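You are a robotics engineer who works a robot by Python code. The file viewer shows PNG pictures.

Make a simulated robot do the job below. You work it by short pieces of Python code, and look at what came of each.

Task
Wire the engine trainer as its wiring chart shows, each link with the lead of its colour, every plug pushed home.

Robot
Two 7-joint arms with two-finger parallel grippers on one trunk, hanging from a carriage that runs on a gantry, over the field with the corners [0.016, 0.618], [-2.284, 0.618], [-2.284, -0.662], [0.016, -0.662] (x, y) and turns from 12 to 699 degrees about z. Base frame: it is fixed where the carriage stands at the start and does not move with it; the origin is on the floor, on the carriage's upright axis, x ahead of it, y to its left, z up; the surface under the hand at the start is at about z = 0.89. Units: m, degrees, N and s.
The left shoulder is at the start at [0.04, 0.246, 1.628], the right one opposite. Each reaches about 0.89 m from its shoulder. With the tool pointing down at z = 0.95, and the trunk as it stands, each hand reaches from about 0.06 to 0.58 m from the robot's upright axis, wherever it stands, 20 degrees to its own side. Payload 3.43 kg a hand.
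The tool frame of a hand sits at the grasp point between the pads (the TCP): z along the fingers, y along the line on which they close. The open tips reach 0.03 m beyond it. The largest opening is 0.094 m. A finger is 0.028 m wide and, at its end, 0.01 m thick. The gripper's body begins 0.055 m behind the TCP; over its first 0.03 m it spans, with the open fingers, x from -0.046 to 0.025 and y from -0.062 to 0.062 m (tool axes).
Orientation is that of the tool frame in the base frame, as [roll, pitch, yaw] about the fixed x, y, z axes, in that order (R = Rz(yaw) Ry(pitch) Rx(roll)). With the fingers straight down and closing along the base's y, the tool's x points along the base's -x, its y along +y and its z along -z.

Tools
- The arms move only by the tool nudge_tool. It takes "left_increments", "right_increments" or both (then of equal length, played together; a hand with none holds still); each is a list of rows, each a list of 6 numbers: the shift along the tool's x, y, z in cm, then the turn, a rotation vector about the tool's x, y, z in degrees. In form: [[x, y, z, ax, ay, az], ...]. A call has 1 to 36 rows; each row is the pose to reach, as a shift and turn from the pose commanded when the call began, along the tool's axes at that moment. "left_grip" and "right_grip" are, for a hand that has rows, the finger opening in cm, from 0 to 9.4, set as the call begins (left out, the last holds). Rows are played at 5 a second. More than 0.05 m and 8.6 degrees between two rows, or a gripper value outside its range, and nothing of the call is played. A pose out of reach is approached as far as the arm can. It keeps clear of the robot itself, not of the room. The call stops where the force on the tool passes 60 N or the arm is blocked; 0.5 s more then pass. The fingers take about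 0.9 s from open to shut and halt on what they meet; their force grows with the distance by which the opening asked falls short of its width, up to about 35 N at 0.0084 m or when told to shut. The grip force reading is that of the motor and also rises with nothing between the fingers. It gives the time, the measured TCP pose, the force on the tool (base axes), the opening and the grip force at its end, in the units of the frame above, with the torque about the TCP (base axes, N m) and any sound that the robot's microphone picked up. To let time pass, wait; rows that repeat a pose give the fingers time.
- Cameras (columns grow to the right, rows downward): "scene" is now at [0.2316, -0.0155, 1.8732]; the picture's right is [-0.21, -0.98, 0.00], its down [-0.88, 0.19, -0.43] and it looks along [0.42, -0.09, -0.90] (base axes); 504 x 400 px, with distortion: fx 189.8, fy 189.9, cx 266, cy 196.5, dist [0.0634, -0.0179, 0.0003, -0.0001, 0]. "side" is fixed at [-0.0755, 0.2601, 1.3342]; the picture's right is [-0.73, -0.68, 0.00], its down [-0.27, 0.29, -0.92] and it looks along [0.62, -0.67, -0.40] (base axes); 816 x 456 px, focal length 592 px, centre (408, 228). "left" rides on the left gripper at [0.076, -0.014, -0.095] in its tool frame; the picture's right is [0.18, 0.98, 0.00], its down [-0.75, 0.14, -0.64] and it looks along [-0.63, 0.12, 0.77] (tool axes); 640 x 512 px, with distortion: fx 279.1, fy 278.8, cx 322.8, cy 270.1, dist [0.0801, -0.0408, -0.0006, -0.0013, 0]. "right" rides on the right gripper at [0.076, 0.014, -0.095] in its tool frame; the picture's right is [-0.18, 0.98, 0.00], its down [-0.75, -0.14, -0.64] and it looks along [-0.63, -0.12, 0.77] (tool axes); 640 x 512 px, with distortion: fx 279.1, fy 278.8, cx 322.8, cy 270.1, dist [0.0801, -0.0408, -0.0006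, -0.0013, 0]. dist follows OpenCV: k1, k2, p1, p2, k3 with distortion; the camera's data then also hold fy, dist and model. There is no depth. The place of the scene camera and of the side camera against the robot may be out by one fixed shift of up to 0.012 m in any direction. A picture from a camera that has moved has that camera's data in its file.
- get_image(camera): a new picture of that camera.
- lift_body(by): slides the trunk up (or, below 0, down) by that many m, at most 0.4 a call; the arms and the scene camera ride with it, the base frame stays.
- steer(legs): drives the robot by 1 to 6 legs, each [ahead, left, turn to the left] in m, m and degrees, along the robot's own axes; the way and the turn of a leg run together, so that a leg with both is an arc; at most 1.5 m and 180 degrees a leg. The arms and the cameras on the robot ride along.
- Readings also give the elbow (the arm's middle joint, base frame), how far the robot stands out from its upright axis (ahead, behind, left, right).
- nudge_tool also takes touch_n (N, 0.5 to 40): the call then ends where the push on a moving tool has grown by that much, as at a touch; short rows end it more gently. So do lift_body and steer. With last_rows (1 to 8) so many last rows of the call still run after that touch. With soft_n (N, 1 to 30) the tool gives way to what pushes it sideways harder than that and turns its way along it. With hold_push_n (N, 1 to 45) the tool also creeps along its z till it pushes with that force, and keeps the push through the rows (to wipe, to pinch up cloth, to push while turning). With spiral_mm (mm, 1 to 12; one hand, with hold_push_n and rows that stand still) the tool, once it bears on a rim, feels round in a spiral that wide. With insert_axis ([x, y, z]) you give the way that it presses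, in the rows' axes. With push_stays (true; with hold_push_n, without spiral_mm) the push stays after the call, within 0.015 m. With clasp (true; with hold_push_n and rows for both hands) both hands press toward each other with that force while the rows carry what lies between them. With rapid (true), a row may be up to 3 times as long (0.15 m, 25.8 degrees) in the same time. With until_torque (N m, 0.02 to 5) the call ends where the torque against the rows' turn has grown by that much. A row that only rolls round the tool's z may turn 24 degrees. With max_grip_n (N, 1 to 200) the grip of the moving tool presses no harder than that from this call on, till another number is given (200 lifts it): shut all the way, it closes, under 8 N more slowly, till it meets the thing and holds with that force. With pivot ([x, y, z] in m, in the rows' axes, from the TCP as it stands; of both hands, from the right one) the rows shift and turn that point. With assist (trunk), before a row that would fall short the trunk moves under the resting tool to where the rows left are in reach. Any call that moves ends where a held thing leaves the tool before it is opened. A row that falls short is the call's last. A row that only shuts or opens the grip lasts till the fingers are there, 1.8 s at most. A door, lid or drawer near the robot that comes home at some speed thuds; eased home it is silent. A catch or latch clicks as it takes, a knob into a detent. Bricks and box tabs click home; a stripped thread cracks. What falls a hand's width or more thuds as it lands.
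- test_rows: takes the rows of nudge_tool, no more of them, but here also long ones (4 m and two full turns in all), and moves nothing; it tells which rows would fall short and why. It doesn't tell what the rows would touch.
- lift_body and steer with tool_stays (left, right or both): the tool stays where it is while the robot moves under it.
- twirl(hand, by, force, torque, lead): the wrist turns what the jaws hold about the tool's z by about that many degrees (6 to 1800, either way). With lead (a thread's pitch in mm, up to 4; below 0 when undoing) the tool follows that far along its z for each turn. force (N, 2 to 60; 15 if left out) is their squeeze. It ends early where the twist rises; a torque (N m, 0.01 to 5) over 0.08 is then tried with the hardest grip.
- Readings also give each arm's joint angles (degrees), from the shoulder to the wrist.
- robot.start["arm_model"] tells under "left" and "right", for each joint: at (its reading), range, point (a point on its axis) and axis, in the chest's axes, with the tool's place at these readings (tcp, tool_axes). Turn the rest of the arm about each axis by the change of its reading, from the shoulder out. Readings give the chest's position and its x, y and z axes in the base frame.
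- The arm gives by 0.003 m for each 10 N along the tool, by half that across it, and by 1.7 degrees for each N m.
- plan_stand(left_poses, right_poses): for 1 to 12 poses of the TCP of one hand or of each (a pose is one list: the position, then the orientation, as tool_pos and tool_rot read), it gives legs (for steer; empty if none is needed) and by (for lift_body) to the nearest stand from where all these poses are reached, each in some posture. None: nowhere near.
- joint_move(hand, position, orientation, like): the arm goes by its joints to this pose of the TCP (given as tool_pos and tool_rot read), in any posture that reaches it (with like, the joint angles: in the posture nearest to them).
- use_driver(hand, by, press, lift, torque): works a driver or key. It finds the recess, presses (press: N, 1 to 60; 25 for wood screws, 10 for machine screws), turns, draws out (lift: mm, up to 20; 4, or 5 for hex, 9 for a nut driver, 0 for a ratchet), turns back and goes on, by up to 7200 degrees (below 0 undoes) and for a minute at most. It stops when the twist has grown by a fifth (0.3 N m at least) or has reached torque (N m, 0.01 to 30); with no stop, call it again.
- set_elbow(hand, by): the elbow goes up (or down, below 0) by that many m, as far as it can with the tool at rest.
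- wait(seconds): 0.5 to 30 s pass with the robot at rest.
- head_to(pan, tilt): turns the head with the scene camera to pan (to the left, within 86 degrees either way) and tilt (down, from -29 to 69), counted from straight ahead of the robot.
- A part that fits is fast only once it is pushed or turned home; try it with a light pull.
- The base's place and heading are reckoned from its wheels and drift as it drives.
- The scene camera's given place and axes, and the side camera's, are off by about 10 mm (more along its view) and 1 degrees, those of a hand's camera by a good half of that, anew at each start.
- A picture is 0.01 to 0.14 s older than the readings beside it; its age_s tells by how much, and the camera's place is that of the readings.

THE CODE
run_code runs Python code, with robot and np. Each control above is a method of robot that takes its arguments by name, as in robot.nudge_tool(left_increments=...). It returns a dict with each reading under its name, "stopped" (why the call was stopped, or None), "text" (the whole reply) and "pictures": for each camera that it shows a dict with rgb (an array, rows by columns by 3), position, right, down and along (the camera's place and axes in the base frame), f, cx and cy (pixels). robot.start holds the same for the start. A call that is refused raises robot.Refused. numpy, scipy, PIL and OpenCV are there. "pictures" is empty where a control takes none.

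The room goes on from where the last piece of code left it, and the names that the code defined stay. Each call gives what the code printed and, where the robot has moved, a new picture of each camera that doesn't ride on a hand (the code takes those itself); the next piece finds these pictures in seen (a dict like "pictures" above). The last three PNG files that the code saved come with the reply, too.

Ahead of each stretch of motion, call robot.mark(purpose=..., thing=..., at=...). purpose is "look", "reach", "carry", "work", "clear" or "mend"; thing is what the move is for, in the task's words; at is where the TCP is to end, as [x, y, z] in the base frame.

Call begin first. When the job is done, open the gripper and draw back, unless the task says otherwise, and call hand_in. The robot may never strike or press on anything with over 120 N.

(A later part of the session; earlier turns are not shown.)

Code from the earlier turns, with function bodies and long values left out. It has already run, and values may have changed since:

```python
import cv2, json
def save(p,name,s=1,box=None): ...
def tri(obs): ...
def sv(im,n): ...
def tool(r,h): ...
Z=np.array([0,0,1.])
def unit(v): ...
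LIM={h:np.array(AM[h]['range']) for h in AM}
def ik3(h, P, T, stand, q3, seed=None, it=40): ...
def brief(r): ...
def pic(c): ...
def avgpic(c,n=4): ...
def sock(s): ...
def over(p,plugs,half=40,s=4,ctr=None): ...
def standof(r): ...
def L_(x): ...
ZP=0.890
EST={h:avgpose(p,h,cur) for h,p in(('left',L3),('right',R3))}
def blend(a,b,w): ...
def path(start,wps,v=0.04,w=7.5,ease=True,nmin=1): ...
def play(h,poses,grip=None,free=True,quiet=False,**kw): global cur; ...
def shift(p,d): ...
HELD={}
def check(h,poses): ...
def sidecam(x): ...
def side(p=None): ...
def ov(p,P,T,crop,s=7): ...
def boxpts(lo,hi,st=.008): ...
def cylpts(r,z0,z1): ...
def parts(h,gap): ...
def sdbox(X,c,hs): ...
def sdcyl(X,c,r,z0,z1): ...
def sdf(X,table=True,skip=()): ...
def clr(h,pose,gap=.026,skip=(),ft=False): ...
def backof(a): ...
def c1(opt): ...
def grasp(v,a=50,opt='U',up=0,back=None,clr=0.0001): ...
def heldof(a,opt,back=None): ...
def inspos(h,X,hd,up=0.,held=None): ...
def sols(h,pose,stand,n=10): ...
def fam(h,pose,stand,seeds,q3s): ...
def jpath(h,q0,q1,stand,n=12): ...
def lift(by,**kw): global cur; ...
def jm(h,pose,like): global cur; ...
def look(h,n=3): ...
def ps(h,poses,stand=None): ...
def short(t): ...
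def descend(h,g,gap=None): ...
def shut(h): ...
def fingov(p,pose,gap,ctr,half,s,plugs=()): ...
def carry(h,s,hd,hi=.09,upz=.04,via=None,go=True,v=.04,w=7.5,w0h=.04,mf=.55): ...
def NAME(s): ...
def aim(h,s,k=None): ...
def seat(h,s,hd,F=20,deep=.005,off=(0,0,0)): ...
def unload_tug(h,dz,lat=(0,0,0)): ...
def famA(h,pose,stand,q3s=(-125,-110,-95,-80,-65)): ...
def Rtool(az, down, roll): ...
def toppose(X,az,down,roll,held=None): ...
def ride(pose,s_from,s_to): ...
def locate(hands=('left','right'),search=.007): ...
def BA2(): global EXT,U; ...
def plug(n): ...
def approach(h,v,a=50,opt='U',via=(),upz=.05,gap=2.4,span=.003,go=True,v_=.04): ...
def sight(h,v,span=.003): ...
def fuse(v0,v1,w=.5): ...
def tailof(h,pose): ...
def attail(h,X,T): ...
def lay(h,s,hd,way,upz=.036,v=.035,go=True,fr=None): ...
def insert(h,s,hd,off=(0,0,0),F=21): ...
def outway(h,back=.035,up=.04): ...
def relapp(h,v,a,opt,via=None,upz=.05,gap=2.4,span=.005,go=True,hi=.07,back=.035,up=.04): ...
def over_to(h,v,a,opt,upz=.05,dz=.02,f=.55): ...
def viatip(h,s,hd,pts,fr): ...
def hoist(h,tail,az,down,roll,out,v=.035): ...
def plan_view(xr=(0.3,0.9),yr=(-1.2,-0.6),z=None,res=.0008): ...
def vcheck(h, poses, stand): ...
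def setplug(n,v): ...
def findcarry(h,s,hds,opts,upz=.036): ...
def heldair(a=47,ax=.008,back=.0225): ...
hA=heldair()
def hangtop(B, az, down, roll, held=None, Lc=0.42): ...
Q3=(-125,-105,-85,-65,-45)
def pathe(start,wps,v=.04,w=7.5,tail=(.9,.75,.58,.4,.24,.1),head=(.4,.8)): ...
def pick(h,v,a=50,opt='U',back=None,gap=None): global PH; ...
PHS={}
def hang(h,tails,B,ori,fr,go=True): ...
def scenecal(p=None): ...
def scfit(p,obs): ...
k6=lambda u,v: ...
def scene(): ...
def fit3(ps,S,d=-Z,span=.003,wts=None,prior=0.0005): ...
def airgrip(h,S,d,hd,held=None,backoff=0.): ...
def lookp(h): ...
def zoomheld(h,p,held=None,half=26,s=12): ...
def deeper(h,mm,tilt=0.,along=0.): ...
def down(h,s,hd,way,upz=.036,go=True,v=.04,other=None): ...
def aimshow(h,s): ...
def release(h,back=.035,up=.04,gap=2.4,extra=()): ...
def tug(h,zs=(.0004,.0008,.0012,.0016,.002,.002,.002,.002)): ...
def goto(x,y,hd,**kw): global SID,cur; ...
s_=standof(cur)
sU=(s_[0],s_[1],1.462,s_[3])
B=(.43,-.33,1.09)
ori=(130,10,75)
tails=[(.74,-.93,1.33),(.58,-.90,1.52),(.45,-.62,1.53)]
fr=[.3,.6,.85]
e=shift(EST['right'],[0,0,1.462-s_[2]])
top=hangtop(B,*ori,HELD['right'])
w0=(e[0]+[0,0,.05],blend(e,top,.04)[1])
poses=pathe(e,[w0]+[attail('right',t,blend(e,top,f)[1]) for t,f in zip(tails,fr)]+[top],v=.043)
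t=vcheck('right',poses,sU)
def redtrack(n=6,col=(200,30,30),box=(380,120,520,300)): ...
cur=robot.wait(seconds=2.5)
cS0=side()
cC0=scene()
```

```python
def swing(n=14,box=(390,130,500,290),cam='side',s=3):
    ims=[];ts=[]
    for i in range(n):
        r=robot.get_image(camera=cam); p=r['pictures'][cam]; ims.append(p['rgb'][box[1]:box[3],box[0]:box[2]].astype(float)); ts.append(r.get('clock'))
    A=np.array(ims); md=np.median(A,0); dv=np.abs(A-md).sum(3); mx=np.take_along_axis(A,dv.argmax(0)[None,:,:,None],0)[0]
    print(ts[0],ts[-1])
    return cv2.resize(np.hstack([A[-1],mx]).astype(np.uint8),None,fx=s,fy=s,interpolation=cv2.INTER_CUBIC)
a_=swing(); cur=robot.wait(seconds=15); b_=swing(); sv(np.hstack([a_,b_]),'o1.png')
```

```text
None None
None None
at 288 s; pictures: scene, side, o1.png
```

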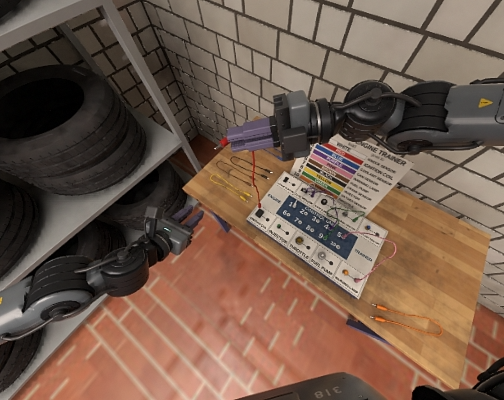

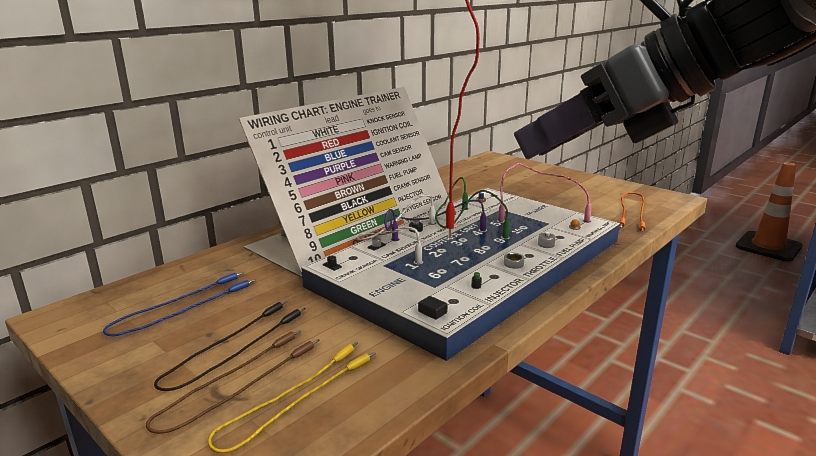

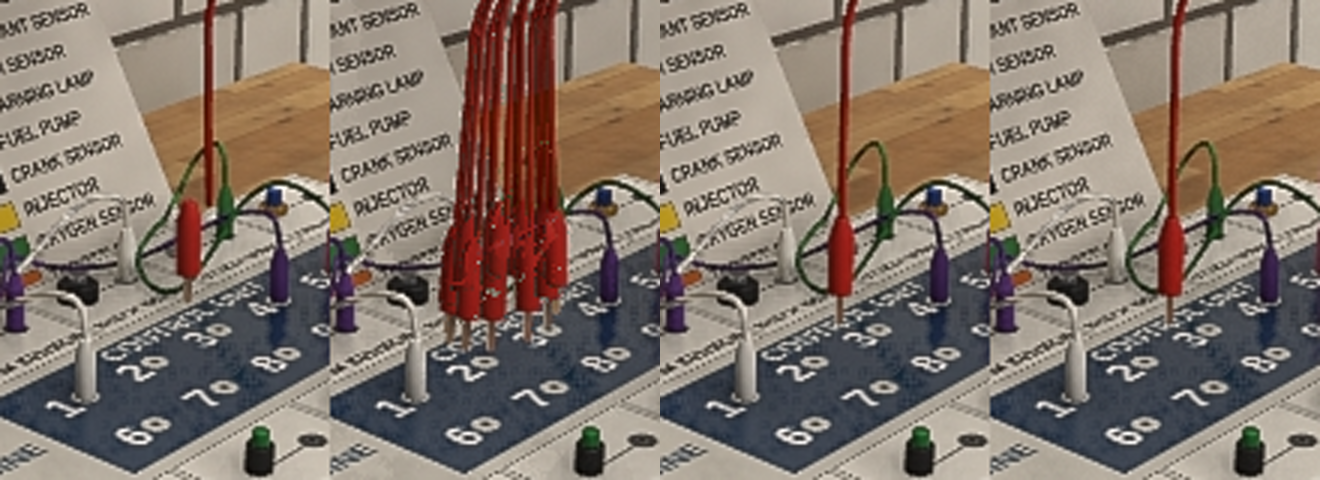

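```python
cS0=side(); cC0=scene(); save(cS0,'s.png',10,(420,185,480,255)); save(cC0,'c.png',14,(235,180,285,230))
```

```text
at 288 s; pictures: s.png, c.png
```

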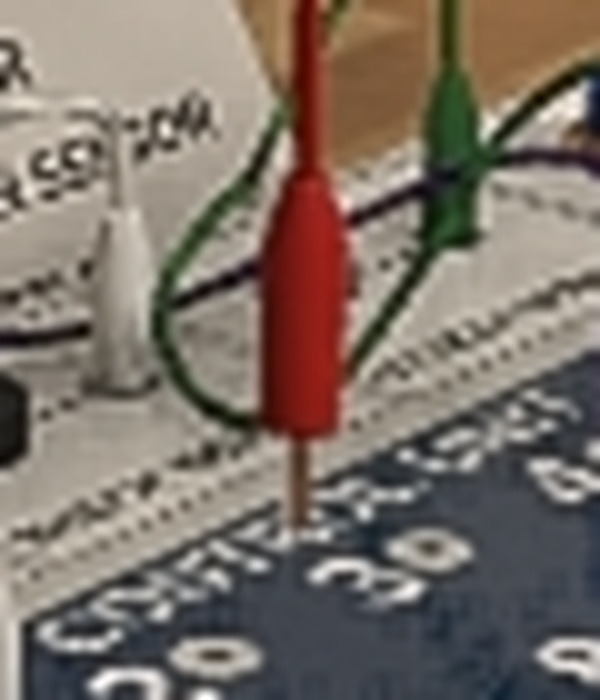

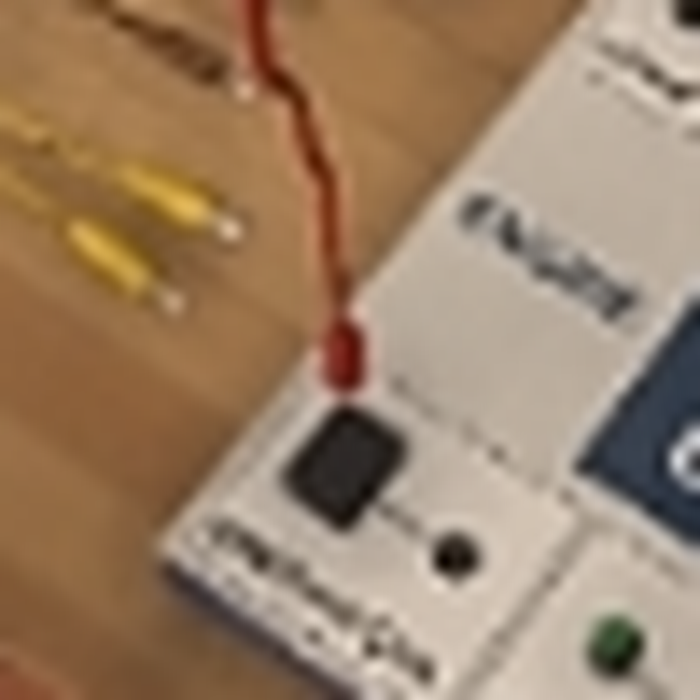

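```python
B0,e_=tri([(cS0,(449.5,227.8)),(cC0,(259.1,206.3))]); print(B0,e_)
s_=standof(cur)
for hd in(150,165,180):
    pg=airgrip('left',B0,-Z,hd); pb=airgrip('left',B0,-Z,hd,backoff=.07); poses=path(EST['left'],[pb])
    print(hd,np.round(pb[0],3),len(poses),short(check('left',poses+path(pb,[pg]))),np.min([clr('left',p) for p in poses],0),famA('left',pg,s_,Q3)[1].round())
print(EST['left'])
```

```text
[ 0.399  -0.326   1.0221] [array([-0.9, -0.4]), array([-0. ,  0.3])]
150 [ 0.319 -0.28   1.057] 8 OK [125 207 272] [  61.   29.  -85.   90.  -39.   -7. -121.]
165 [ 0.31  -0.302  1.057] 7 OK [129 211 274] [  58.   30.  -85.   97.  -34.  -22. -109.]
180 [ 0.307 -0.326  1.057] 7 OK [133 216 276] [  39.   26.  -65.  101.  -36.  -43. -113.]
(array([ 0.1993, -0.2336,  1.2079]), array([[ 0.5905,  0.1621,  0.7906],
       [-0.0134, -0.9775,  0.2105],
       [ 0.807 , -0.1349, -0.575 ]]))
at 288 s; pictures: scene, side
```

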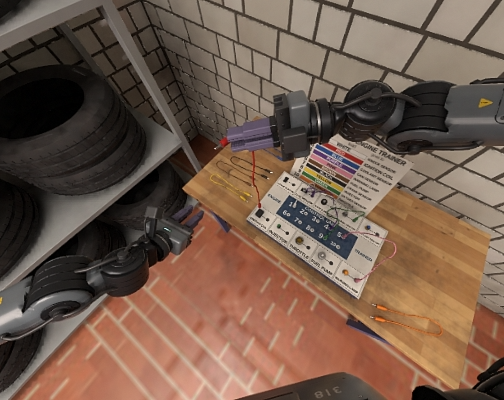

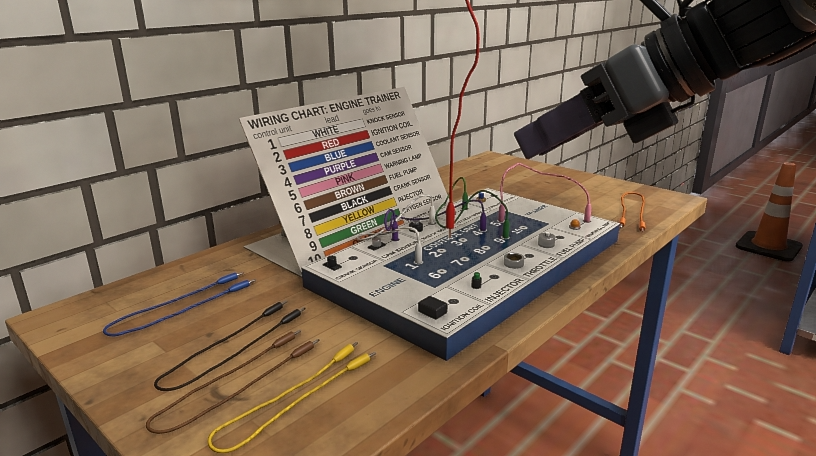

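```python
HD2=165; WHAT='red lead, second plug'
pg=airgrip('left',B0,-Z,HD2); pb=airgrip('left',B0,-Z,HD2,backoff=.07); poses=path(EST['left'],[pb])
robot.mark(purpose='reach',thing=WHAT,at=L_(pg[0])); play('left',poses,grip=4.0)
c=lookp('left'); B1,d1=fit3([c,cS0],B0); print(B1,d1,np.round((B1-B0)*1000,1))
sv(np.hstack([over(c,[(B1,d1)],60,5),over(cS0,[(B1,d1)],30,10)]),'o1.png'); save(c,'r.png',1.5)
```

```text
t 289.5 left n 7 stop: None err mm [0.7 0.5 1.7] deg 0.4 F [-0.7, -0.1, 0.3] gap 0.0404 0.0 q [71, 41, -106, 108, -21, -19, -103] []
x [('2', [1.1, -0.2]), ('3', [1.0, -0.3]), ('6', [1.0, 0.0]), ('7', [0.9, -0.1]), ('8', [0.8, -0.3]), ('10', [0.7, -0.8]), ('ign', [0.8, 0.3]), ('inj', [0.8, -0.1]), ('thr', [0.6, -0.3]), ('fuel', [0.5, -0.7])]
pnp shift mm [-0.21 -0.28 -0.37] deg [ 0.06 -0.1   0.14] rms px 0.03
[ 0.396  -0.3246  1.0238] [ 0.0013  0.0222 -0.9998] [-3.   1.3  1.6]
at 289 s; pictures: scene, side, o1.png, r.png
```

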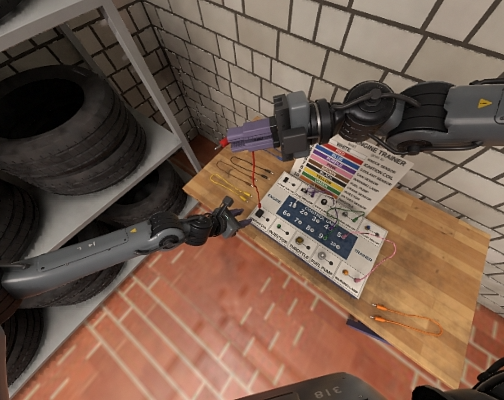

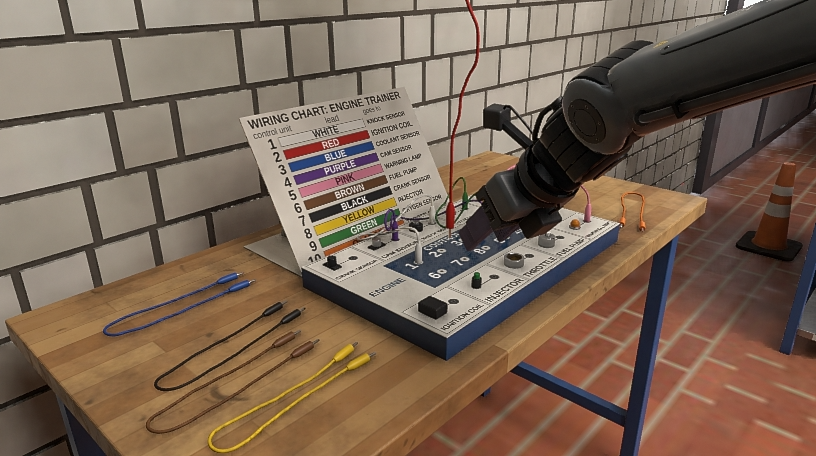

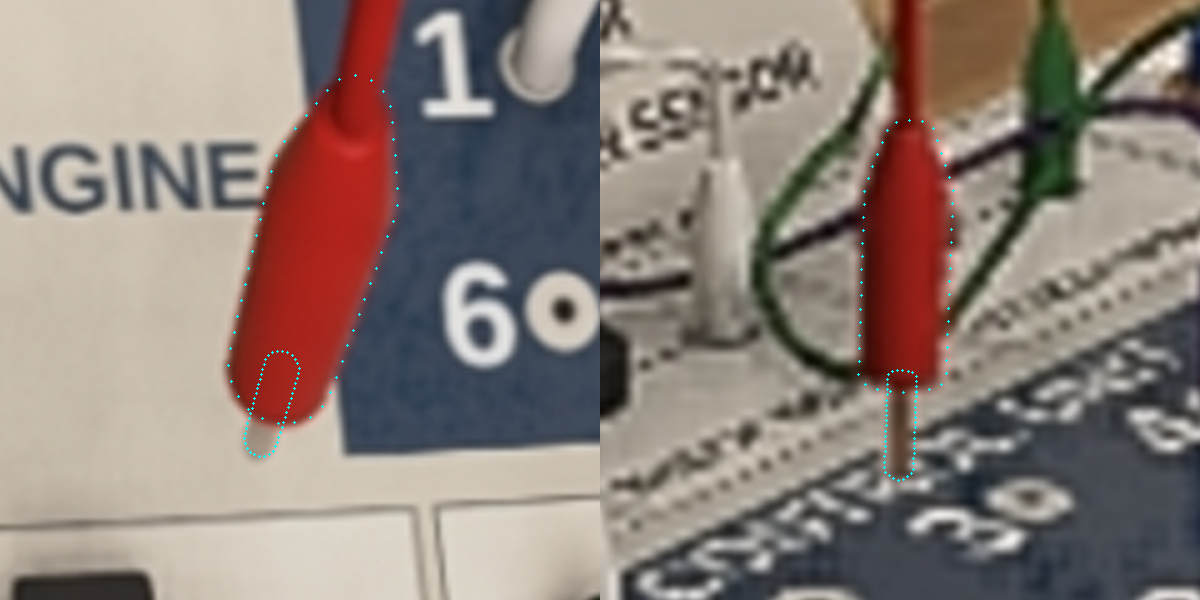

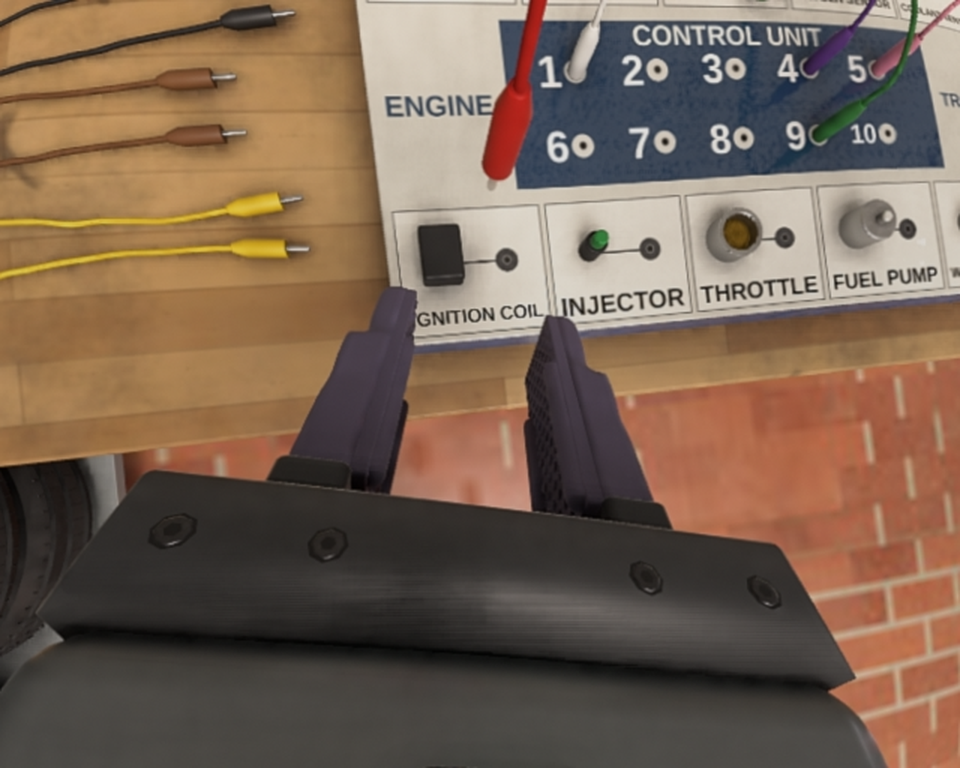

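```python
def airin(h,B1,d1,hd):
    pg=airgrip(h,B1,d1,hd); poses=path(EST[h],[pg],v=.02); play(h,poses,grip=2.6)
    c2=lookp(h); P,T=EST[h]; S=T.T@(B1-P); d=T.T@d1; print('in tool mm',np.round(S*1000,1),np.round(d,3),'want',hA)
    sv(np.hstack([zoomheld(h,c2,(S,d),34,9),over(side(),[(B1,d1)],34,9)]),'o1.png'); return c2
c2=airin('left',B1,d1,HD2)
```

```text
t 290.9 left n 5 stop: None err mm [-0.1  2.3  0.2] deg 0.3 F [-1.0, -0.3, -1.1] gap 0.0264 0.0 q [73, 30, -105, 99, -24, -18, -99] []
x [('2', [0.1, 0.8]), ('3', [0.0, 0.9]), ('6', [0.4, 0.8]), ('7', [0.2, 0.9]), ('8', [0.1, 1.0]), ('10', [-0.1, 1.0]), ('crank', [0.3, 0.5]), ('inj', [0.3, 0.9]), ('thr', [0.2, 1.1]), ('fuel', [-0.1, 1.2])]
pnp shift mm [-0.5   0.02  0.09] deg [-0.06  0.02 -0.03] rms px 0.03
in tool mm [-7.3  1.  40.9] [-0.682 -0.003  0.732] want (array([-0.0078,  0.    ,  0.0408]), array([-0.682 ,  0.    ,  0.7314]))
at 291 s; pictures: scene, side, o1.png
```

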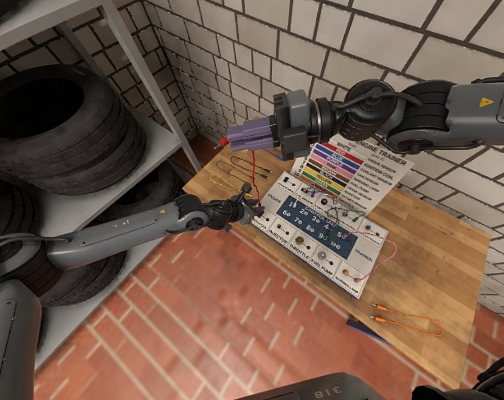

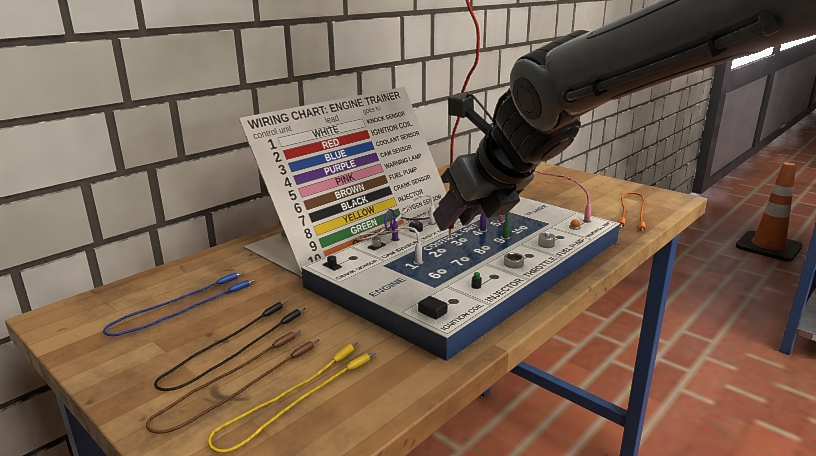

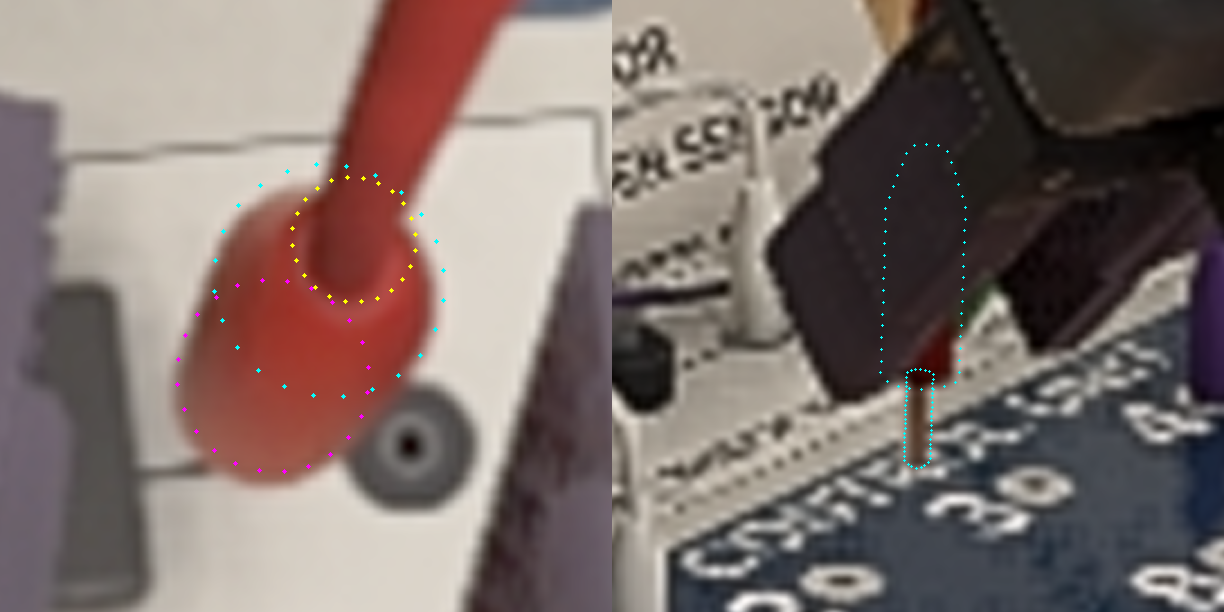

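```python
def airshut(h,B1,d1,dp=1.2):
    e=EST[h]; play(h,[shift(e,[0,0,.0002])],grip=0); EST[h]=shift(e,[0,0,.0002]); P,T=e
    S=T.T@(B1-P); d=T.T@d1; S[1]=0; d[1]=0; HELD[h]=(S,unit(d)); deeper(h,dp); PHS[h]=avgpic(h,2)
    sv(np.hstack([zoomheld(h,PHS[h]),cv2.resize(PHS[h]['rgb'][:400],(998,624),interpolation=cv2.INTER_CUBIC)]),'o1.png')
    return .0088<cur[h+'_finger_gap']<.011
print(airshut('left',B1,d1),HELD['left'])
WHAT='red lead, first plug'
print(tailof('right',EST['right']),tailof('left',EST['left']))
X=sock('2'); 
for hd in(215,230):
    tg=inspos('right',X,hd,.036); z=tg[1][:,2]; print(hd,'az',np.degrees(np.arctan2(z[1],z[0])),tailof('right',tg))
    down('right','2',hd,[((.40,-.40,1.36),(112,28,130)),((.49,-.47,1.19),(75,45,172)),((.535,-.48,1.04),None)],go=False)
```

```text
t 291.7 left n 1 stop: None err mm [0.1 0.9 0.3] deg 0.2 F [0.0, -1.6, -0.1] gap 0.01 35.1 q [73, 30, -105, 99, -23, -19, -99] []
True (array([-0.0082,  0.    ,  0.0401]), array([-0.6816,  0.    ,  0.7317]))
[ 0.3512 -0.3224  1.4545] [ 0.3951 -0.3241  1.06  ]
215 az 35.00000000000001 [ 0.5375 -0.4799  0.9614]
21 right row 17, 18, 19, 20, 21, 22 (row 17: joint 1, 2 at its end (1 is at the shoulder); short by 0.011 m and 3.0 degree hand clear [ 39  64 159] to other hand 0.144 span [0.4  0.38 0.36 0.33 0.29 0.25 0.23 0.2  0.2  0.22 0.23]
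230 az 49.99999999999999 [ 0.5375 -0.4799  0.9614]
21 right row 18, 19, 20, 21, 22 (row 18: joint 1, 2 at its end (1 is at the shoulder); short by 0.036 m and 5.0 degree hand clear [ 39  53 151] to other hand 0.143 span [0.4  0.38 0.36 0.33 0.3  0.26 0.23 0.21 0.2  0.22 0.23]
at 292 s; pictures: scene, side, o1.png
```

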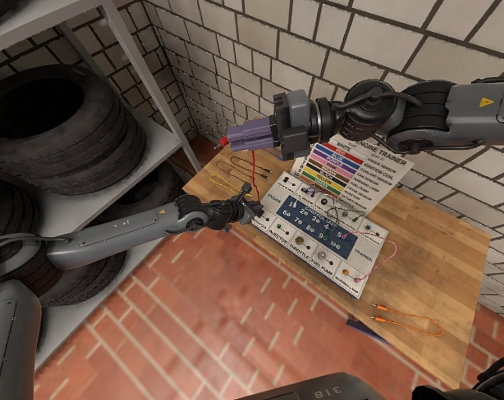

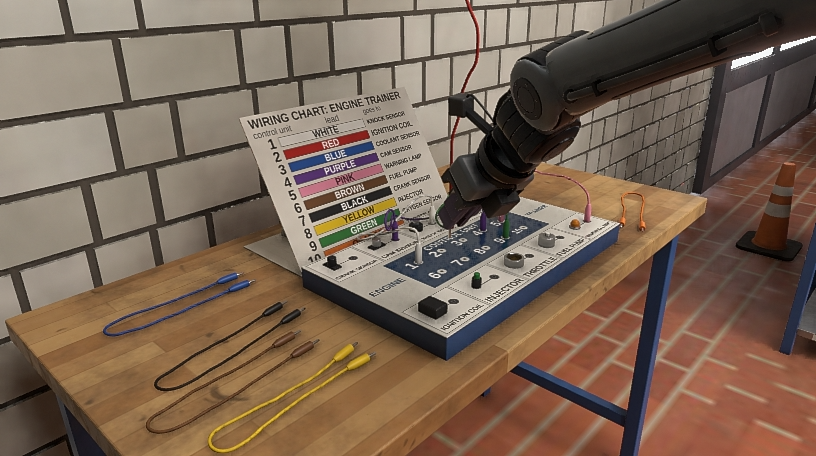

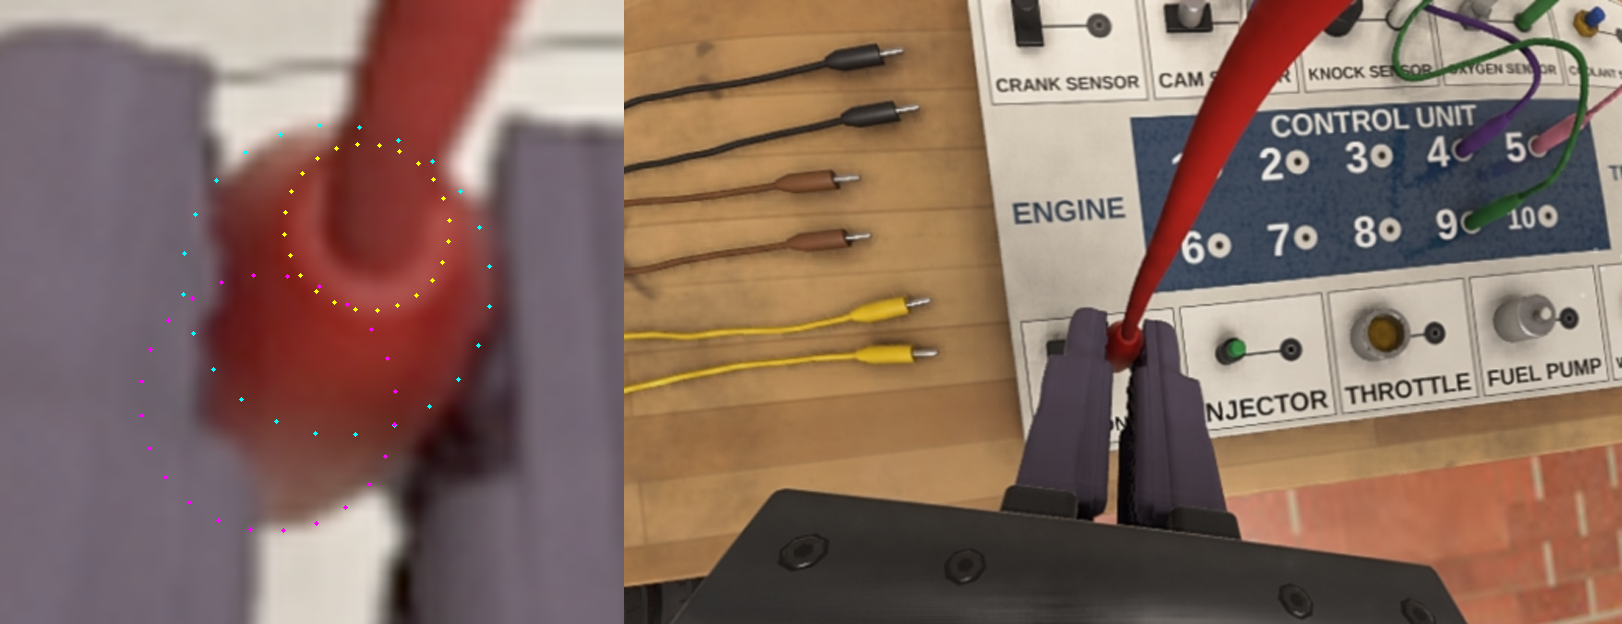

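```python
def tryway(h,s,hd,way,upz=.036,v=.04,w=7.5):
    X=sock(s); X[2]=ZP; tg=inspos(h,X,hd,upz)
    poses=path(EST[h],[attail(h,w_,Rtool(*o) if o is not None else tg[1]) for w_,o in way]+[tg],v=v,w=w)
    return len(poses),check(h,poses[:35]+[inspos(h,X,hd,0)])
print(LIM['right'])
way=[((.40,-.40,1.36),(112,28,130)),((.49,-.47,1.19),(75,45,172)),((.535,-.48,1.04),None)]
print(tryway('right','2',215,way))
for hd in(200,215):
  for way in([((.40,-.40,1.36),(112,28,130)),((.49,-.47,1.19),(75,45,172)),((.535,-.48,1.04),None)],
           [((.42,-.36,1.36),(95,28,130)),((.51,-.44,1.19),(50,45,172)),((.535,-.48,1.04),None)],
           [((.42,-.36,1.36),(90,15,110)),((.51,-.44,1.19),(45,30,160)),((.535,-.48,1.04),None)],
           [((.42,-.38,1.30),(125,15,100)),((.51,-.46,1.15),(80,35,160)),((.535,-.48,1.04),None)]):
    n,t=tryway('right','2',hd,way); print(hd,n,short(t))
```

```text
[[ -66.  170.]
 [ -23.  147.]
 [-147.  147.]
 [   2.  144.]
 [ -84.   84.]
 [-115.  115.]
 [-172.  172.]]
(21, 'right hand would fall short: row 17, 18, 19, 20, 21, 22 (row 17: joint 1, 2 at its end (1 is at the shoulder); short by 0.011 m and 3.0 degrees; another posture of the arm reaches the last pose; with assist the robot looks for a place from which the rows are in reach)')
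200 23 right row 18, 19, 20, 21, 22, 23, 24 (row 18: joint 1, 2 at its end (1 is at the shoulder); short by 0.013 m and 5.0 degree
200 21 right row 16, 17, 18, 19, 20, 21, 22 (row 16: joint 1, 2 at its end (1 is at the shoulder); short by 0.019 m and 3.0 degree
200 21 right row 15, 16, 17, 18, 19, 20, 21, 22 (row 15: joint 1, 2 at its end (1 is at the shoulder); short by 0.021 m and 4.0 degree
200 23 right row 17, 18, 19, 20, 21, 22, 23, 24 (row 17: joint 1, 2 at its end (1 is at the shoulder); short by 0.003 m and 1.0 degree
215 21 right row 17, 18, 19, 20, 21, 22 (row 17: joint 1, 2 at its end (1 is at the shoulder); short by 0.011 m and 3.0 degree
215 21 right row 17, 18, 19, 20, 21, 22 (row 17: joint 1, 2 at its end (1 is at the shoulder); short by 0.031 m and 2.0 degree
215 21 right row 15, 16, 17, 18, 19, 20, 21, 22 (row 15: joint 1, 2 at its end (1 is at the shoulder); short by 0.01 m and 2.0 degrees
215 21 right row 17, 18, 19, 20, 21, 22 (row 17: joint 1, 2 at its end (1 is at the shoulder); short by 0.022 m and 7.0 degree
at 292 s; pictures: scene, side
```

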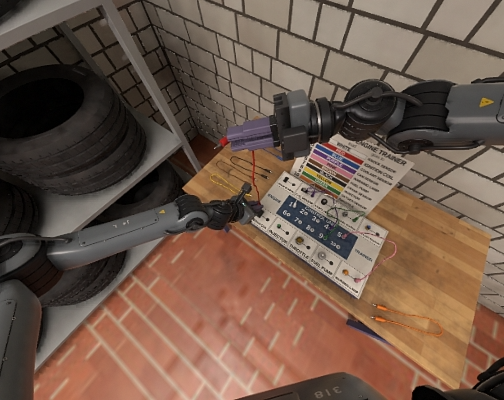

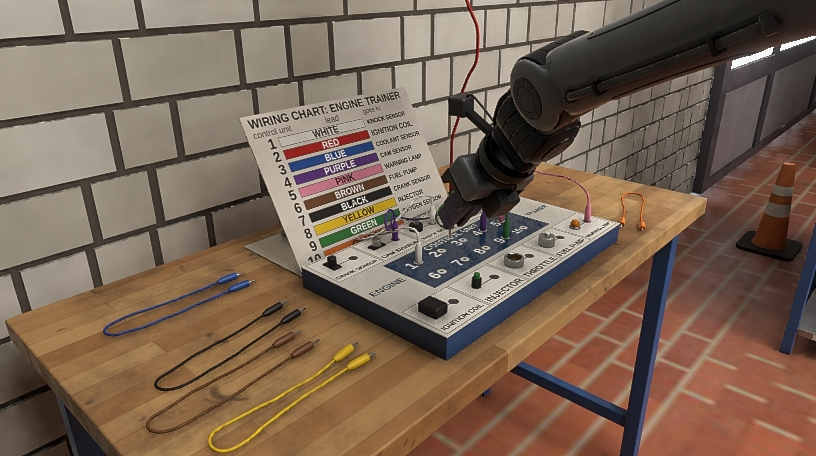

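```python
s_=standof(cur); q=np.array(cur['right_joint angles']); P,T=tool(cur,'right')
qq=q.copy()
for q3 in range(34,-75,-6):
    qq,m,pts=ik3('right',P,T,s_,q3,qq,60); print(q3,round(m),np.round(qq).astype(int).tolist(),np.round(pts[3],3))
```

```text
34 11 [-42, 136, 34, 120, 28, 21, 32] [ 0.51  -0.814  1.631]
28 7 [-39, 140, 28, 120, 35, 20, 34] [ 0.497 -0.802  1.651]
22 2 [-36, 145, 22, 119, 42, 19, 37] [ 0.482 -0.786  1.671]
16 -4 [-34, 151, 16, 119, 50, 17, 39] [ 0.463 -0.766  1.69 ]
10 -11 [-32, 158, 10, 118, 59, 15, 42] [ 0.442 -0.742  1.707]
4 -18 [-32, 165, 4, 117, 68, 12, 44] [ 0.417 -0.714  1.72 ]
-2 -25 [-32, 172, -2, 116, 77, 8, 46] [ 0.392 -0.684  1.726]
-8 -33 [-33, 180, -8, 115, 85, 4, 48] [ 0.367 -0.652  1.726]
-14 -39 [-34, 186, -14, 114, 94, 0, 49] [ 0.343 -0.622  1.72 ]
-20 -46 [-36, 193, -20, 112, 102, -4, 49] [ 0.322 -0.594  1.709]
-26 -51 [-39, 198, -26, 111, 109, -8, 49] [ 0.305 -0.57   1.694]
-32 -56 [-42, 203, -32, 110, 115, -11, 49] [ 0.291 -0.549  1.677]
-38 -60 [-45, 207, -38, 109, 122, -15, 48] [ 0.28  -0.531  1.659]
-44 -64 [-49, 211, -44, 108, 127, -18, 47] [ 0.272 -0.516  1.639]
-50 -67 [-53, 214, -50, 107, 133, -20, 46] [ 0.265 -0.503  1.62 ]
-56 -69 [-57, 216, -56, 107, 138, -23, 44] [ 0.261 -0.493  1.601]
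-62 -71 [-61, 218, -62, 106, 143, -25, 42] [ 0.259 -0.484  1.582]
-68 -72 [-65, 219, -68, 105, 149, -27, 40] [ 0.257 -0.477  1.563]
-74 -73 [-70, 220, -74, 105, 154, -28, 37] [ 0.257 -0.472  1.545]
at 292 s; pictures: none, as the robot has not moved
```

```python
def wayposes(h,s,hd,way,upz=.036,v=.04,w=7.5,start=None):
    X=sock(s); X[2]=ZP; tg=inspos(h,X,hd,upz)
    return path(start or EST[h],[attail(h,w_,Rtool(*o) if o is not None else tg[1]) for w_,o in way]+[tg],v=v,w=w),inspos(h,X,hd,0)
tl=tailof('left',EST['left'])
for way in([((.42,-.47,1.36),(115,28,120)),((.47,-.63,1.22),(85,40,160)),((.53,-.52,1.06),None)],
           [((.42,-.47,1.36),(115,20,100)),((.45,-.66,1.22),(95,25,130)),((.52,-.56,1.09),(55,45,175))],
           [((.42,-.47,1.36),(115,20,100)),((.52,-.66,1.20),(100,25,130)),((.54,-.56,1.09),(55,45,175))]):
    ps,fin=wayposes('right','2',215,way); print(len(ps),short(check('right',ps[:35]+[fin])),round(max(np.linalg.norm(tailof('right',p)-tl) for p in ps),3))
way=[((.40,-.40,1.36),(112,28,130)),((.49,-.47,1.19),(75,45,172)),((.535,-.48,1.04),None)]
for hd in(215,230):
  ps,fin=wayposes('right','2',hd,way)
  for dz in(.1,.15,.2):
    t=check('right',[shift(EST['right'],[0,0,dz*f]) for f in(.25,.5,.75,1)]+[shift(p,[0,0,dz]) for p in ps+[fin]]); print(hd,dz,short(t))
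```

```text
22 right row 10, 11, 12, 13, 14, 15 (row 10: joint 4, 5 at its end (1 is at the shoulder); short by 0.017 m and 2.0 degree 0.392
23 OK 0.389
24 OK 0.389
215 0.1 right row 23, 24, 25, 26 (row 23: joint 1, 2 at its end (1 is at the shoulder); short by 0.018 m and 1.0 degree
215 0.15 right row 25, 26 (row 25: joint 1, 2 at its end (1 is at the shoulder); short by 0.017 m and 0.0 degree
215 0.2 OK
230 0.1 right row 24, 25, 26 (row 24: joint 1, 2 at its end (1 is at the shoulder); short by 0.007 m and 0.0 degree
230 0.15 right row 26 (row 26: joint 1, 2 at its end (1 is at the shoulder); short by 0.008 m and 0.0 degree
230 0.2 OK
at 292 s; pictures: scene, side
```

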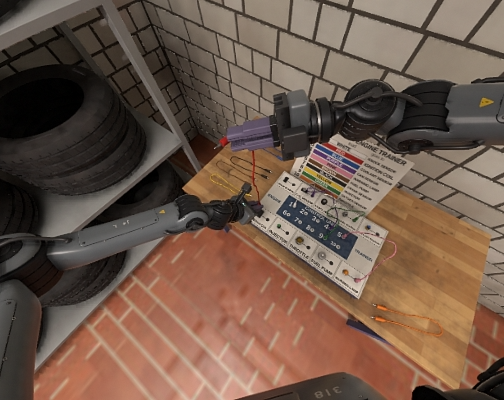

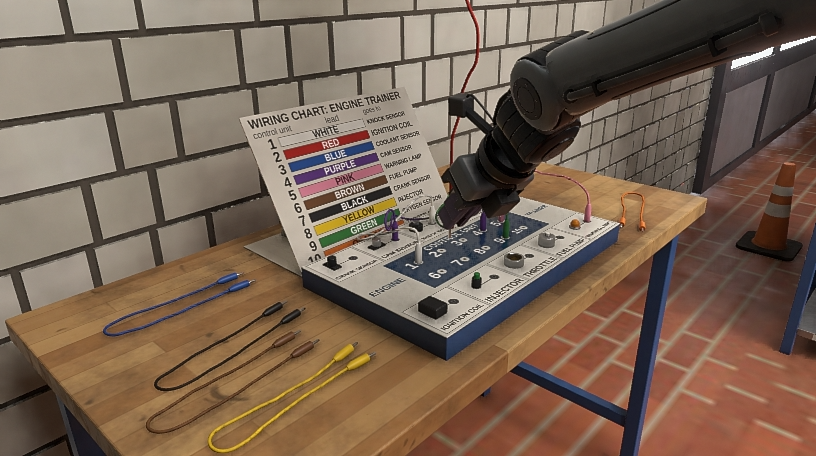

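```python
def eff(h,p):
    o='left' if h=='right' else 'right'
    a=tailof(h,p)-.035*p[1]@HELD[h][1]; b=tailof(o,EST[o])-.035*EST[o][1]@HELD[o][1]; return np.linalg.norm(a-b)+.07
print('now',eff('right',EST['right']))
cands=[[((.40,-.43,1.33),(118,18,100)),((.48,-.61,1.17),(100,22,125)),((.53,-.54,1.07),(55,45,175))],
       [((.40,-.43,1.33),(118,18,100)),((.49,-.58,1.18),(100,22,125)),((.535,-.53,1.07),(55,45,175))],
       [((.40,-.43,1.33),(118,18,100)),((.50,-.56,1.20),(105,15,115)),((.535,-.53,1.08),(60,40,170))],
       [((.40,-.43,1.33),(118,18,100)),((.47,-.59,1.20),(105,15,115)),((.53,-.55,1.09),(65,35,165))]]
for way in cands:
    ps,fin=wayposes('right','2',215,way); print(len(ps),short(check('right',ps[:35]+[fin])),np.round([eff('right',p) for p in ps[::2]],2),np.min([clr('right',p,.01) for p in ps],0))
```

```text
now 0.4279634268059896
23 OK [0.42 0.38 0.35 0.34 0.36 0.39 0.4  0.38 0.36 0.33 0.3  0.3 ] [ 39  64 159]
22 OK [0.42 0.38 0.35 0.34 0.36 0.38 0.38 0.36 0.34 0.31 0.3 ] [ 39  64 159]
23 OK [0.42 0.38 0.35 0.34 0.36 0.38 0.37 0.36 0.34 0.32 0.3  0.3 ] [ 39  64 159]
23 OK [0.42 0.38 0.35 0.34 0.36 0.39 0.39 0.38 0.36 0.33 0.31 0.3 ] [ 39  64 159]
at 292 s; pictures: scene, side
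```

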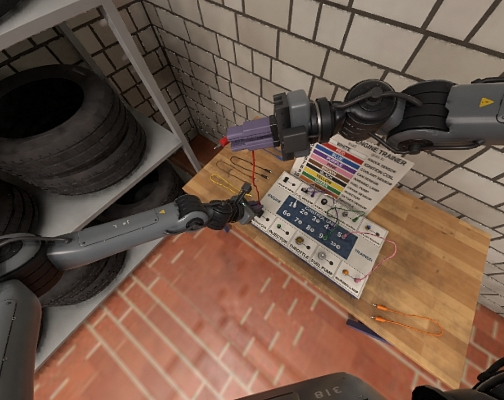

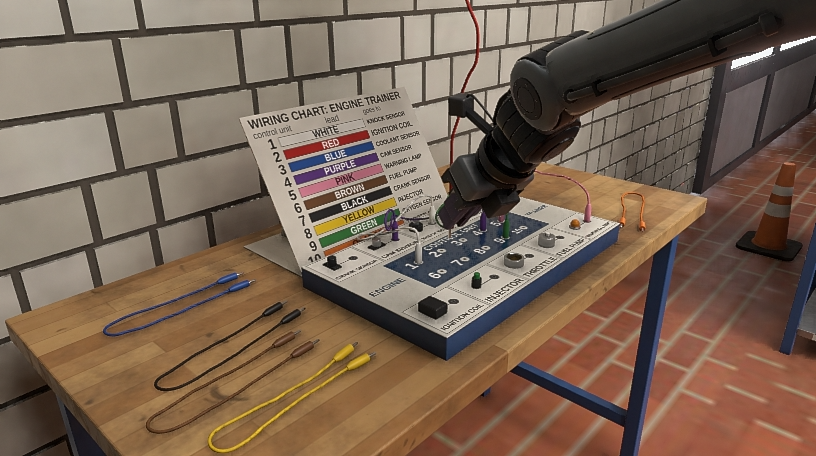

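```python
if down('right','2',215,cands[1]): p=aimshow('right','2')
```

```text
22 OK hand clear [ 39  64 159] to other hand 0.154 span [0.39 0.34 0.29 0.28 0.28 0.3  0.29 0.28 0.26 0.24 0.23]
t 296.9 right n 22 stop: None err mm [-0.4  1.3 -1.5] deg 0.2 F [0.5, 0.9, -0.3] gap 0.0101 35.4 q [4, 42, -49, 105, 20, -57, -127] []
x [('3', [1.5, -1.2]), ('6', [1.5, -0.3]), ('ign', [1.4, -0.0])]
pnp shift mm [-1.36  1.24 -1.52] deg [0.01 0.02 0.16] rms px 0.03
tip - socket mm [-1.2  1.6 19.8] lean deg 0.1
at 297 s; pictures: scene, side, o1.png, r.png, s.png
```

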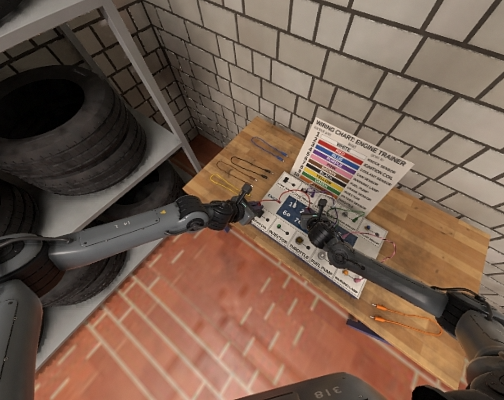

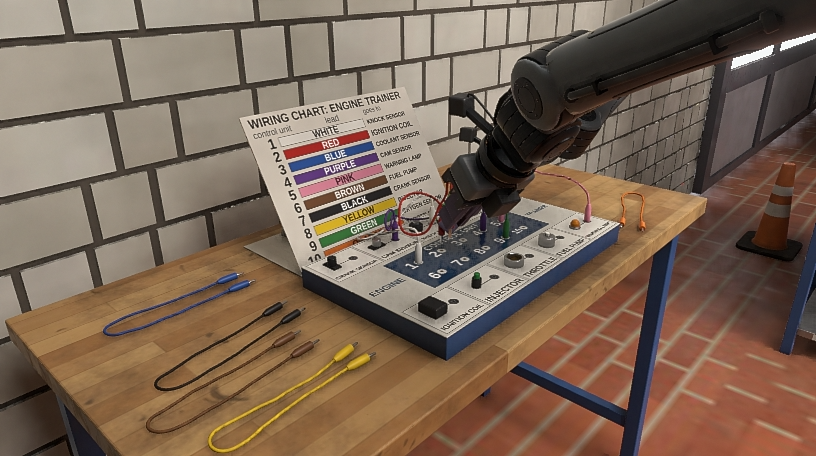

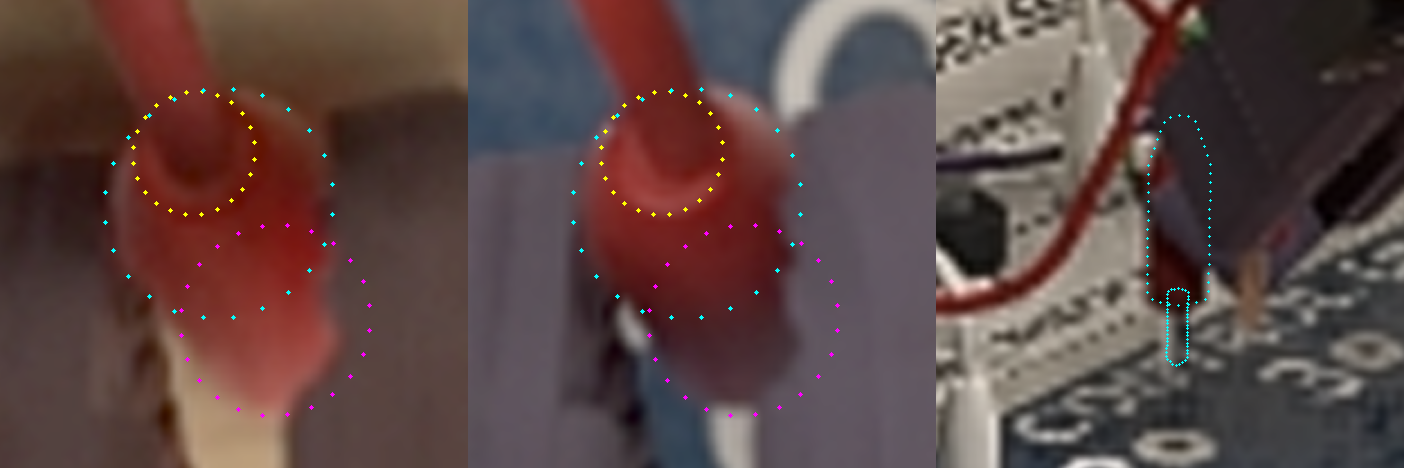

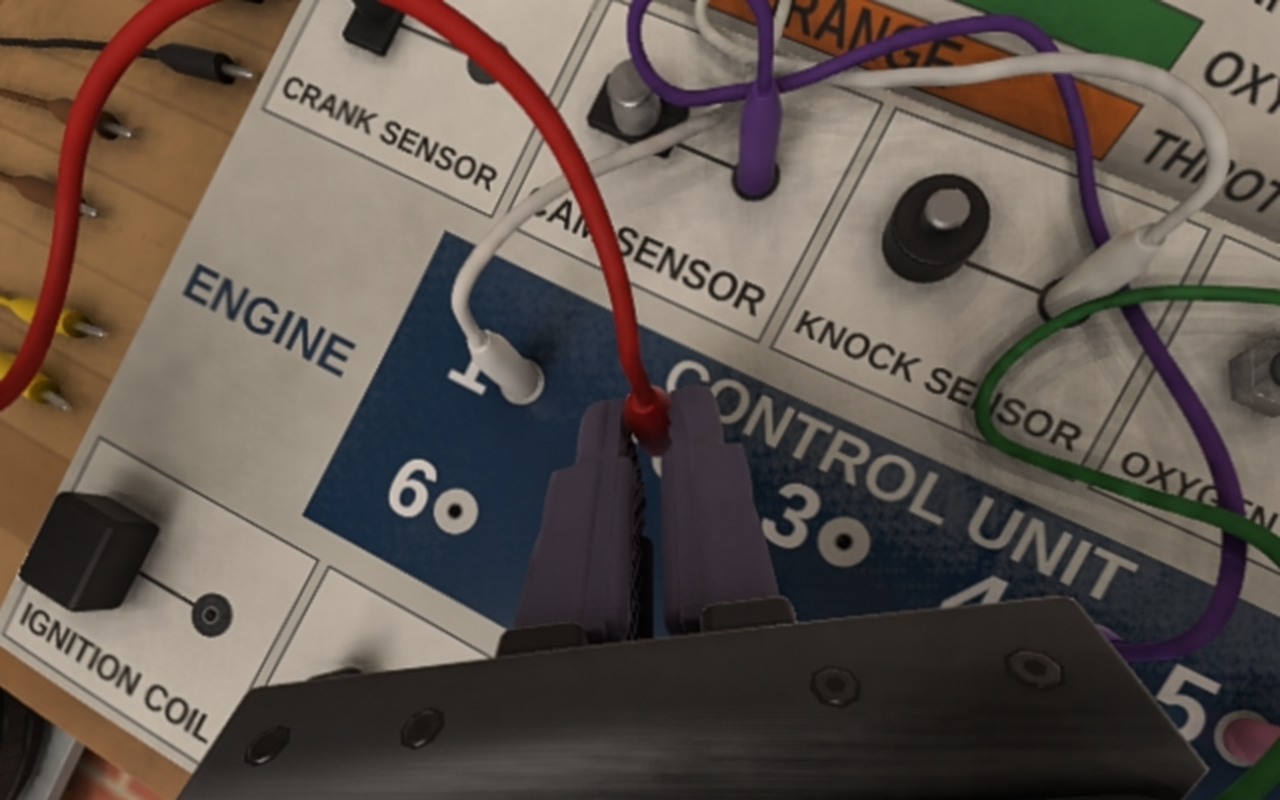

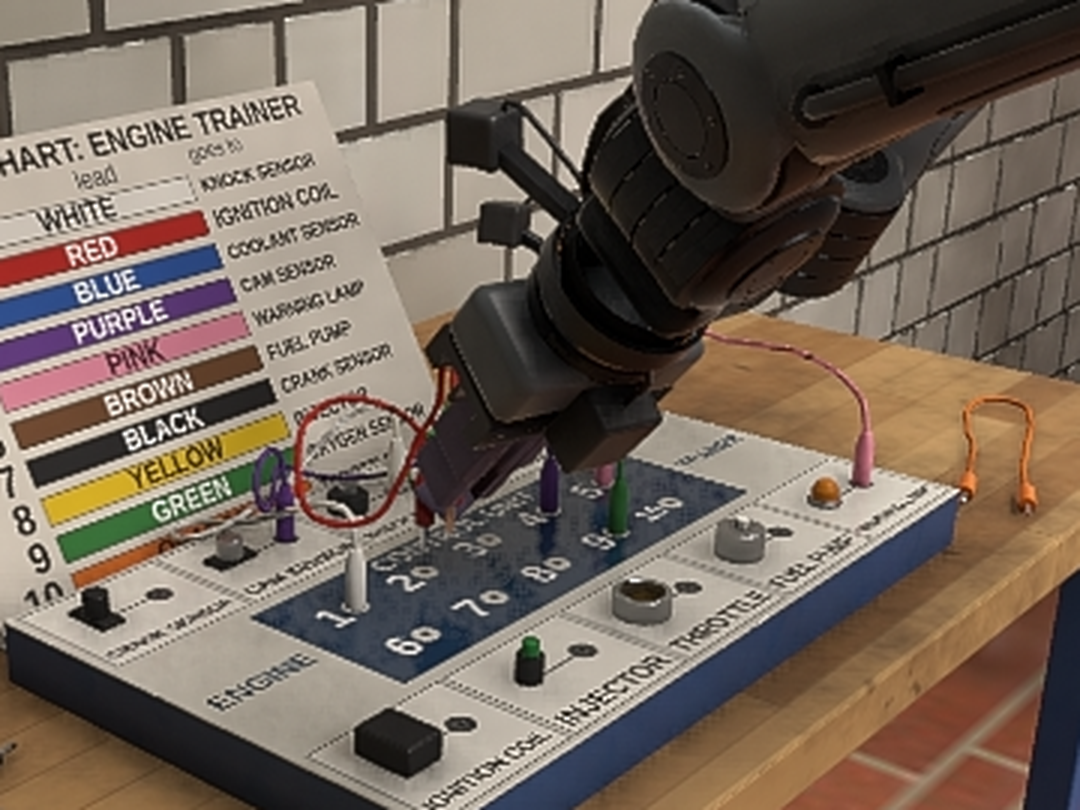

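```python
ok=insert('right','2',215); print(ok)
```

```text
t 298.2 right n 4 stop: None err mm [ 1.8 -0.8 -0.1] deg 0.5 F [0.3, -1.1, -0.6] gap 0.0101 35.3 q [5, 41, -50, 102, 21, -55, -127] []
t 305.2 press: stopped in row 3 (right hand): it sank and bears again, or is held from two sides; the commanded pose is now the measured one F [1.5, 1.1, -2.2] tq [0.04, -0.07, 0.0] gap 0.0101 shoulder mm 2.2 {'left_mean force': [0.07, -0.03, -0.08], 'right_mean force': [-1.85, -0.06, 6.79], 'the right tool went since the first touch': [-0.0006, -0.0007, -0.0083], 'heard': 'snap', 'stopped in row 3 (right hand)': 'it sank and bears again, or is held from two sides; the commanded pose is now the measured one'}
x [('3', [0.5, -0.2]), ('6', [0.3, 0.7]), ('ign', [0.1, 1.1])]
pnp shift mm [-0.34 -0.01 -1.1 ] deg [0.05 0.05 0.1 ] rms px 0.05
seated: shoulder - socket mm [0.8 0.7 0.9] in tool y -0.13
t 306.6 tug: stopped in row 4 ( F [1.4, 1.7, -0.3] rose mm 0.0 None None
True
at 307 s; pictures: scene, side
```

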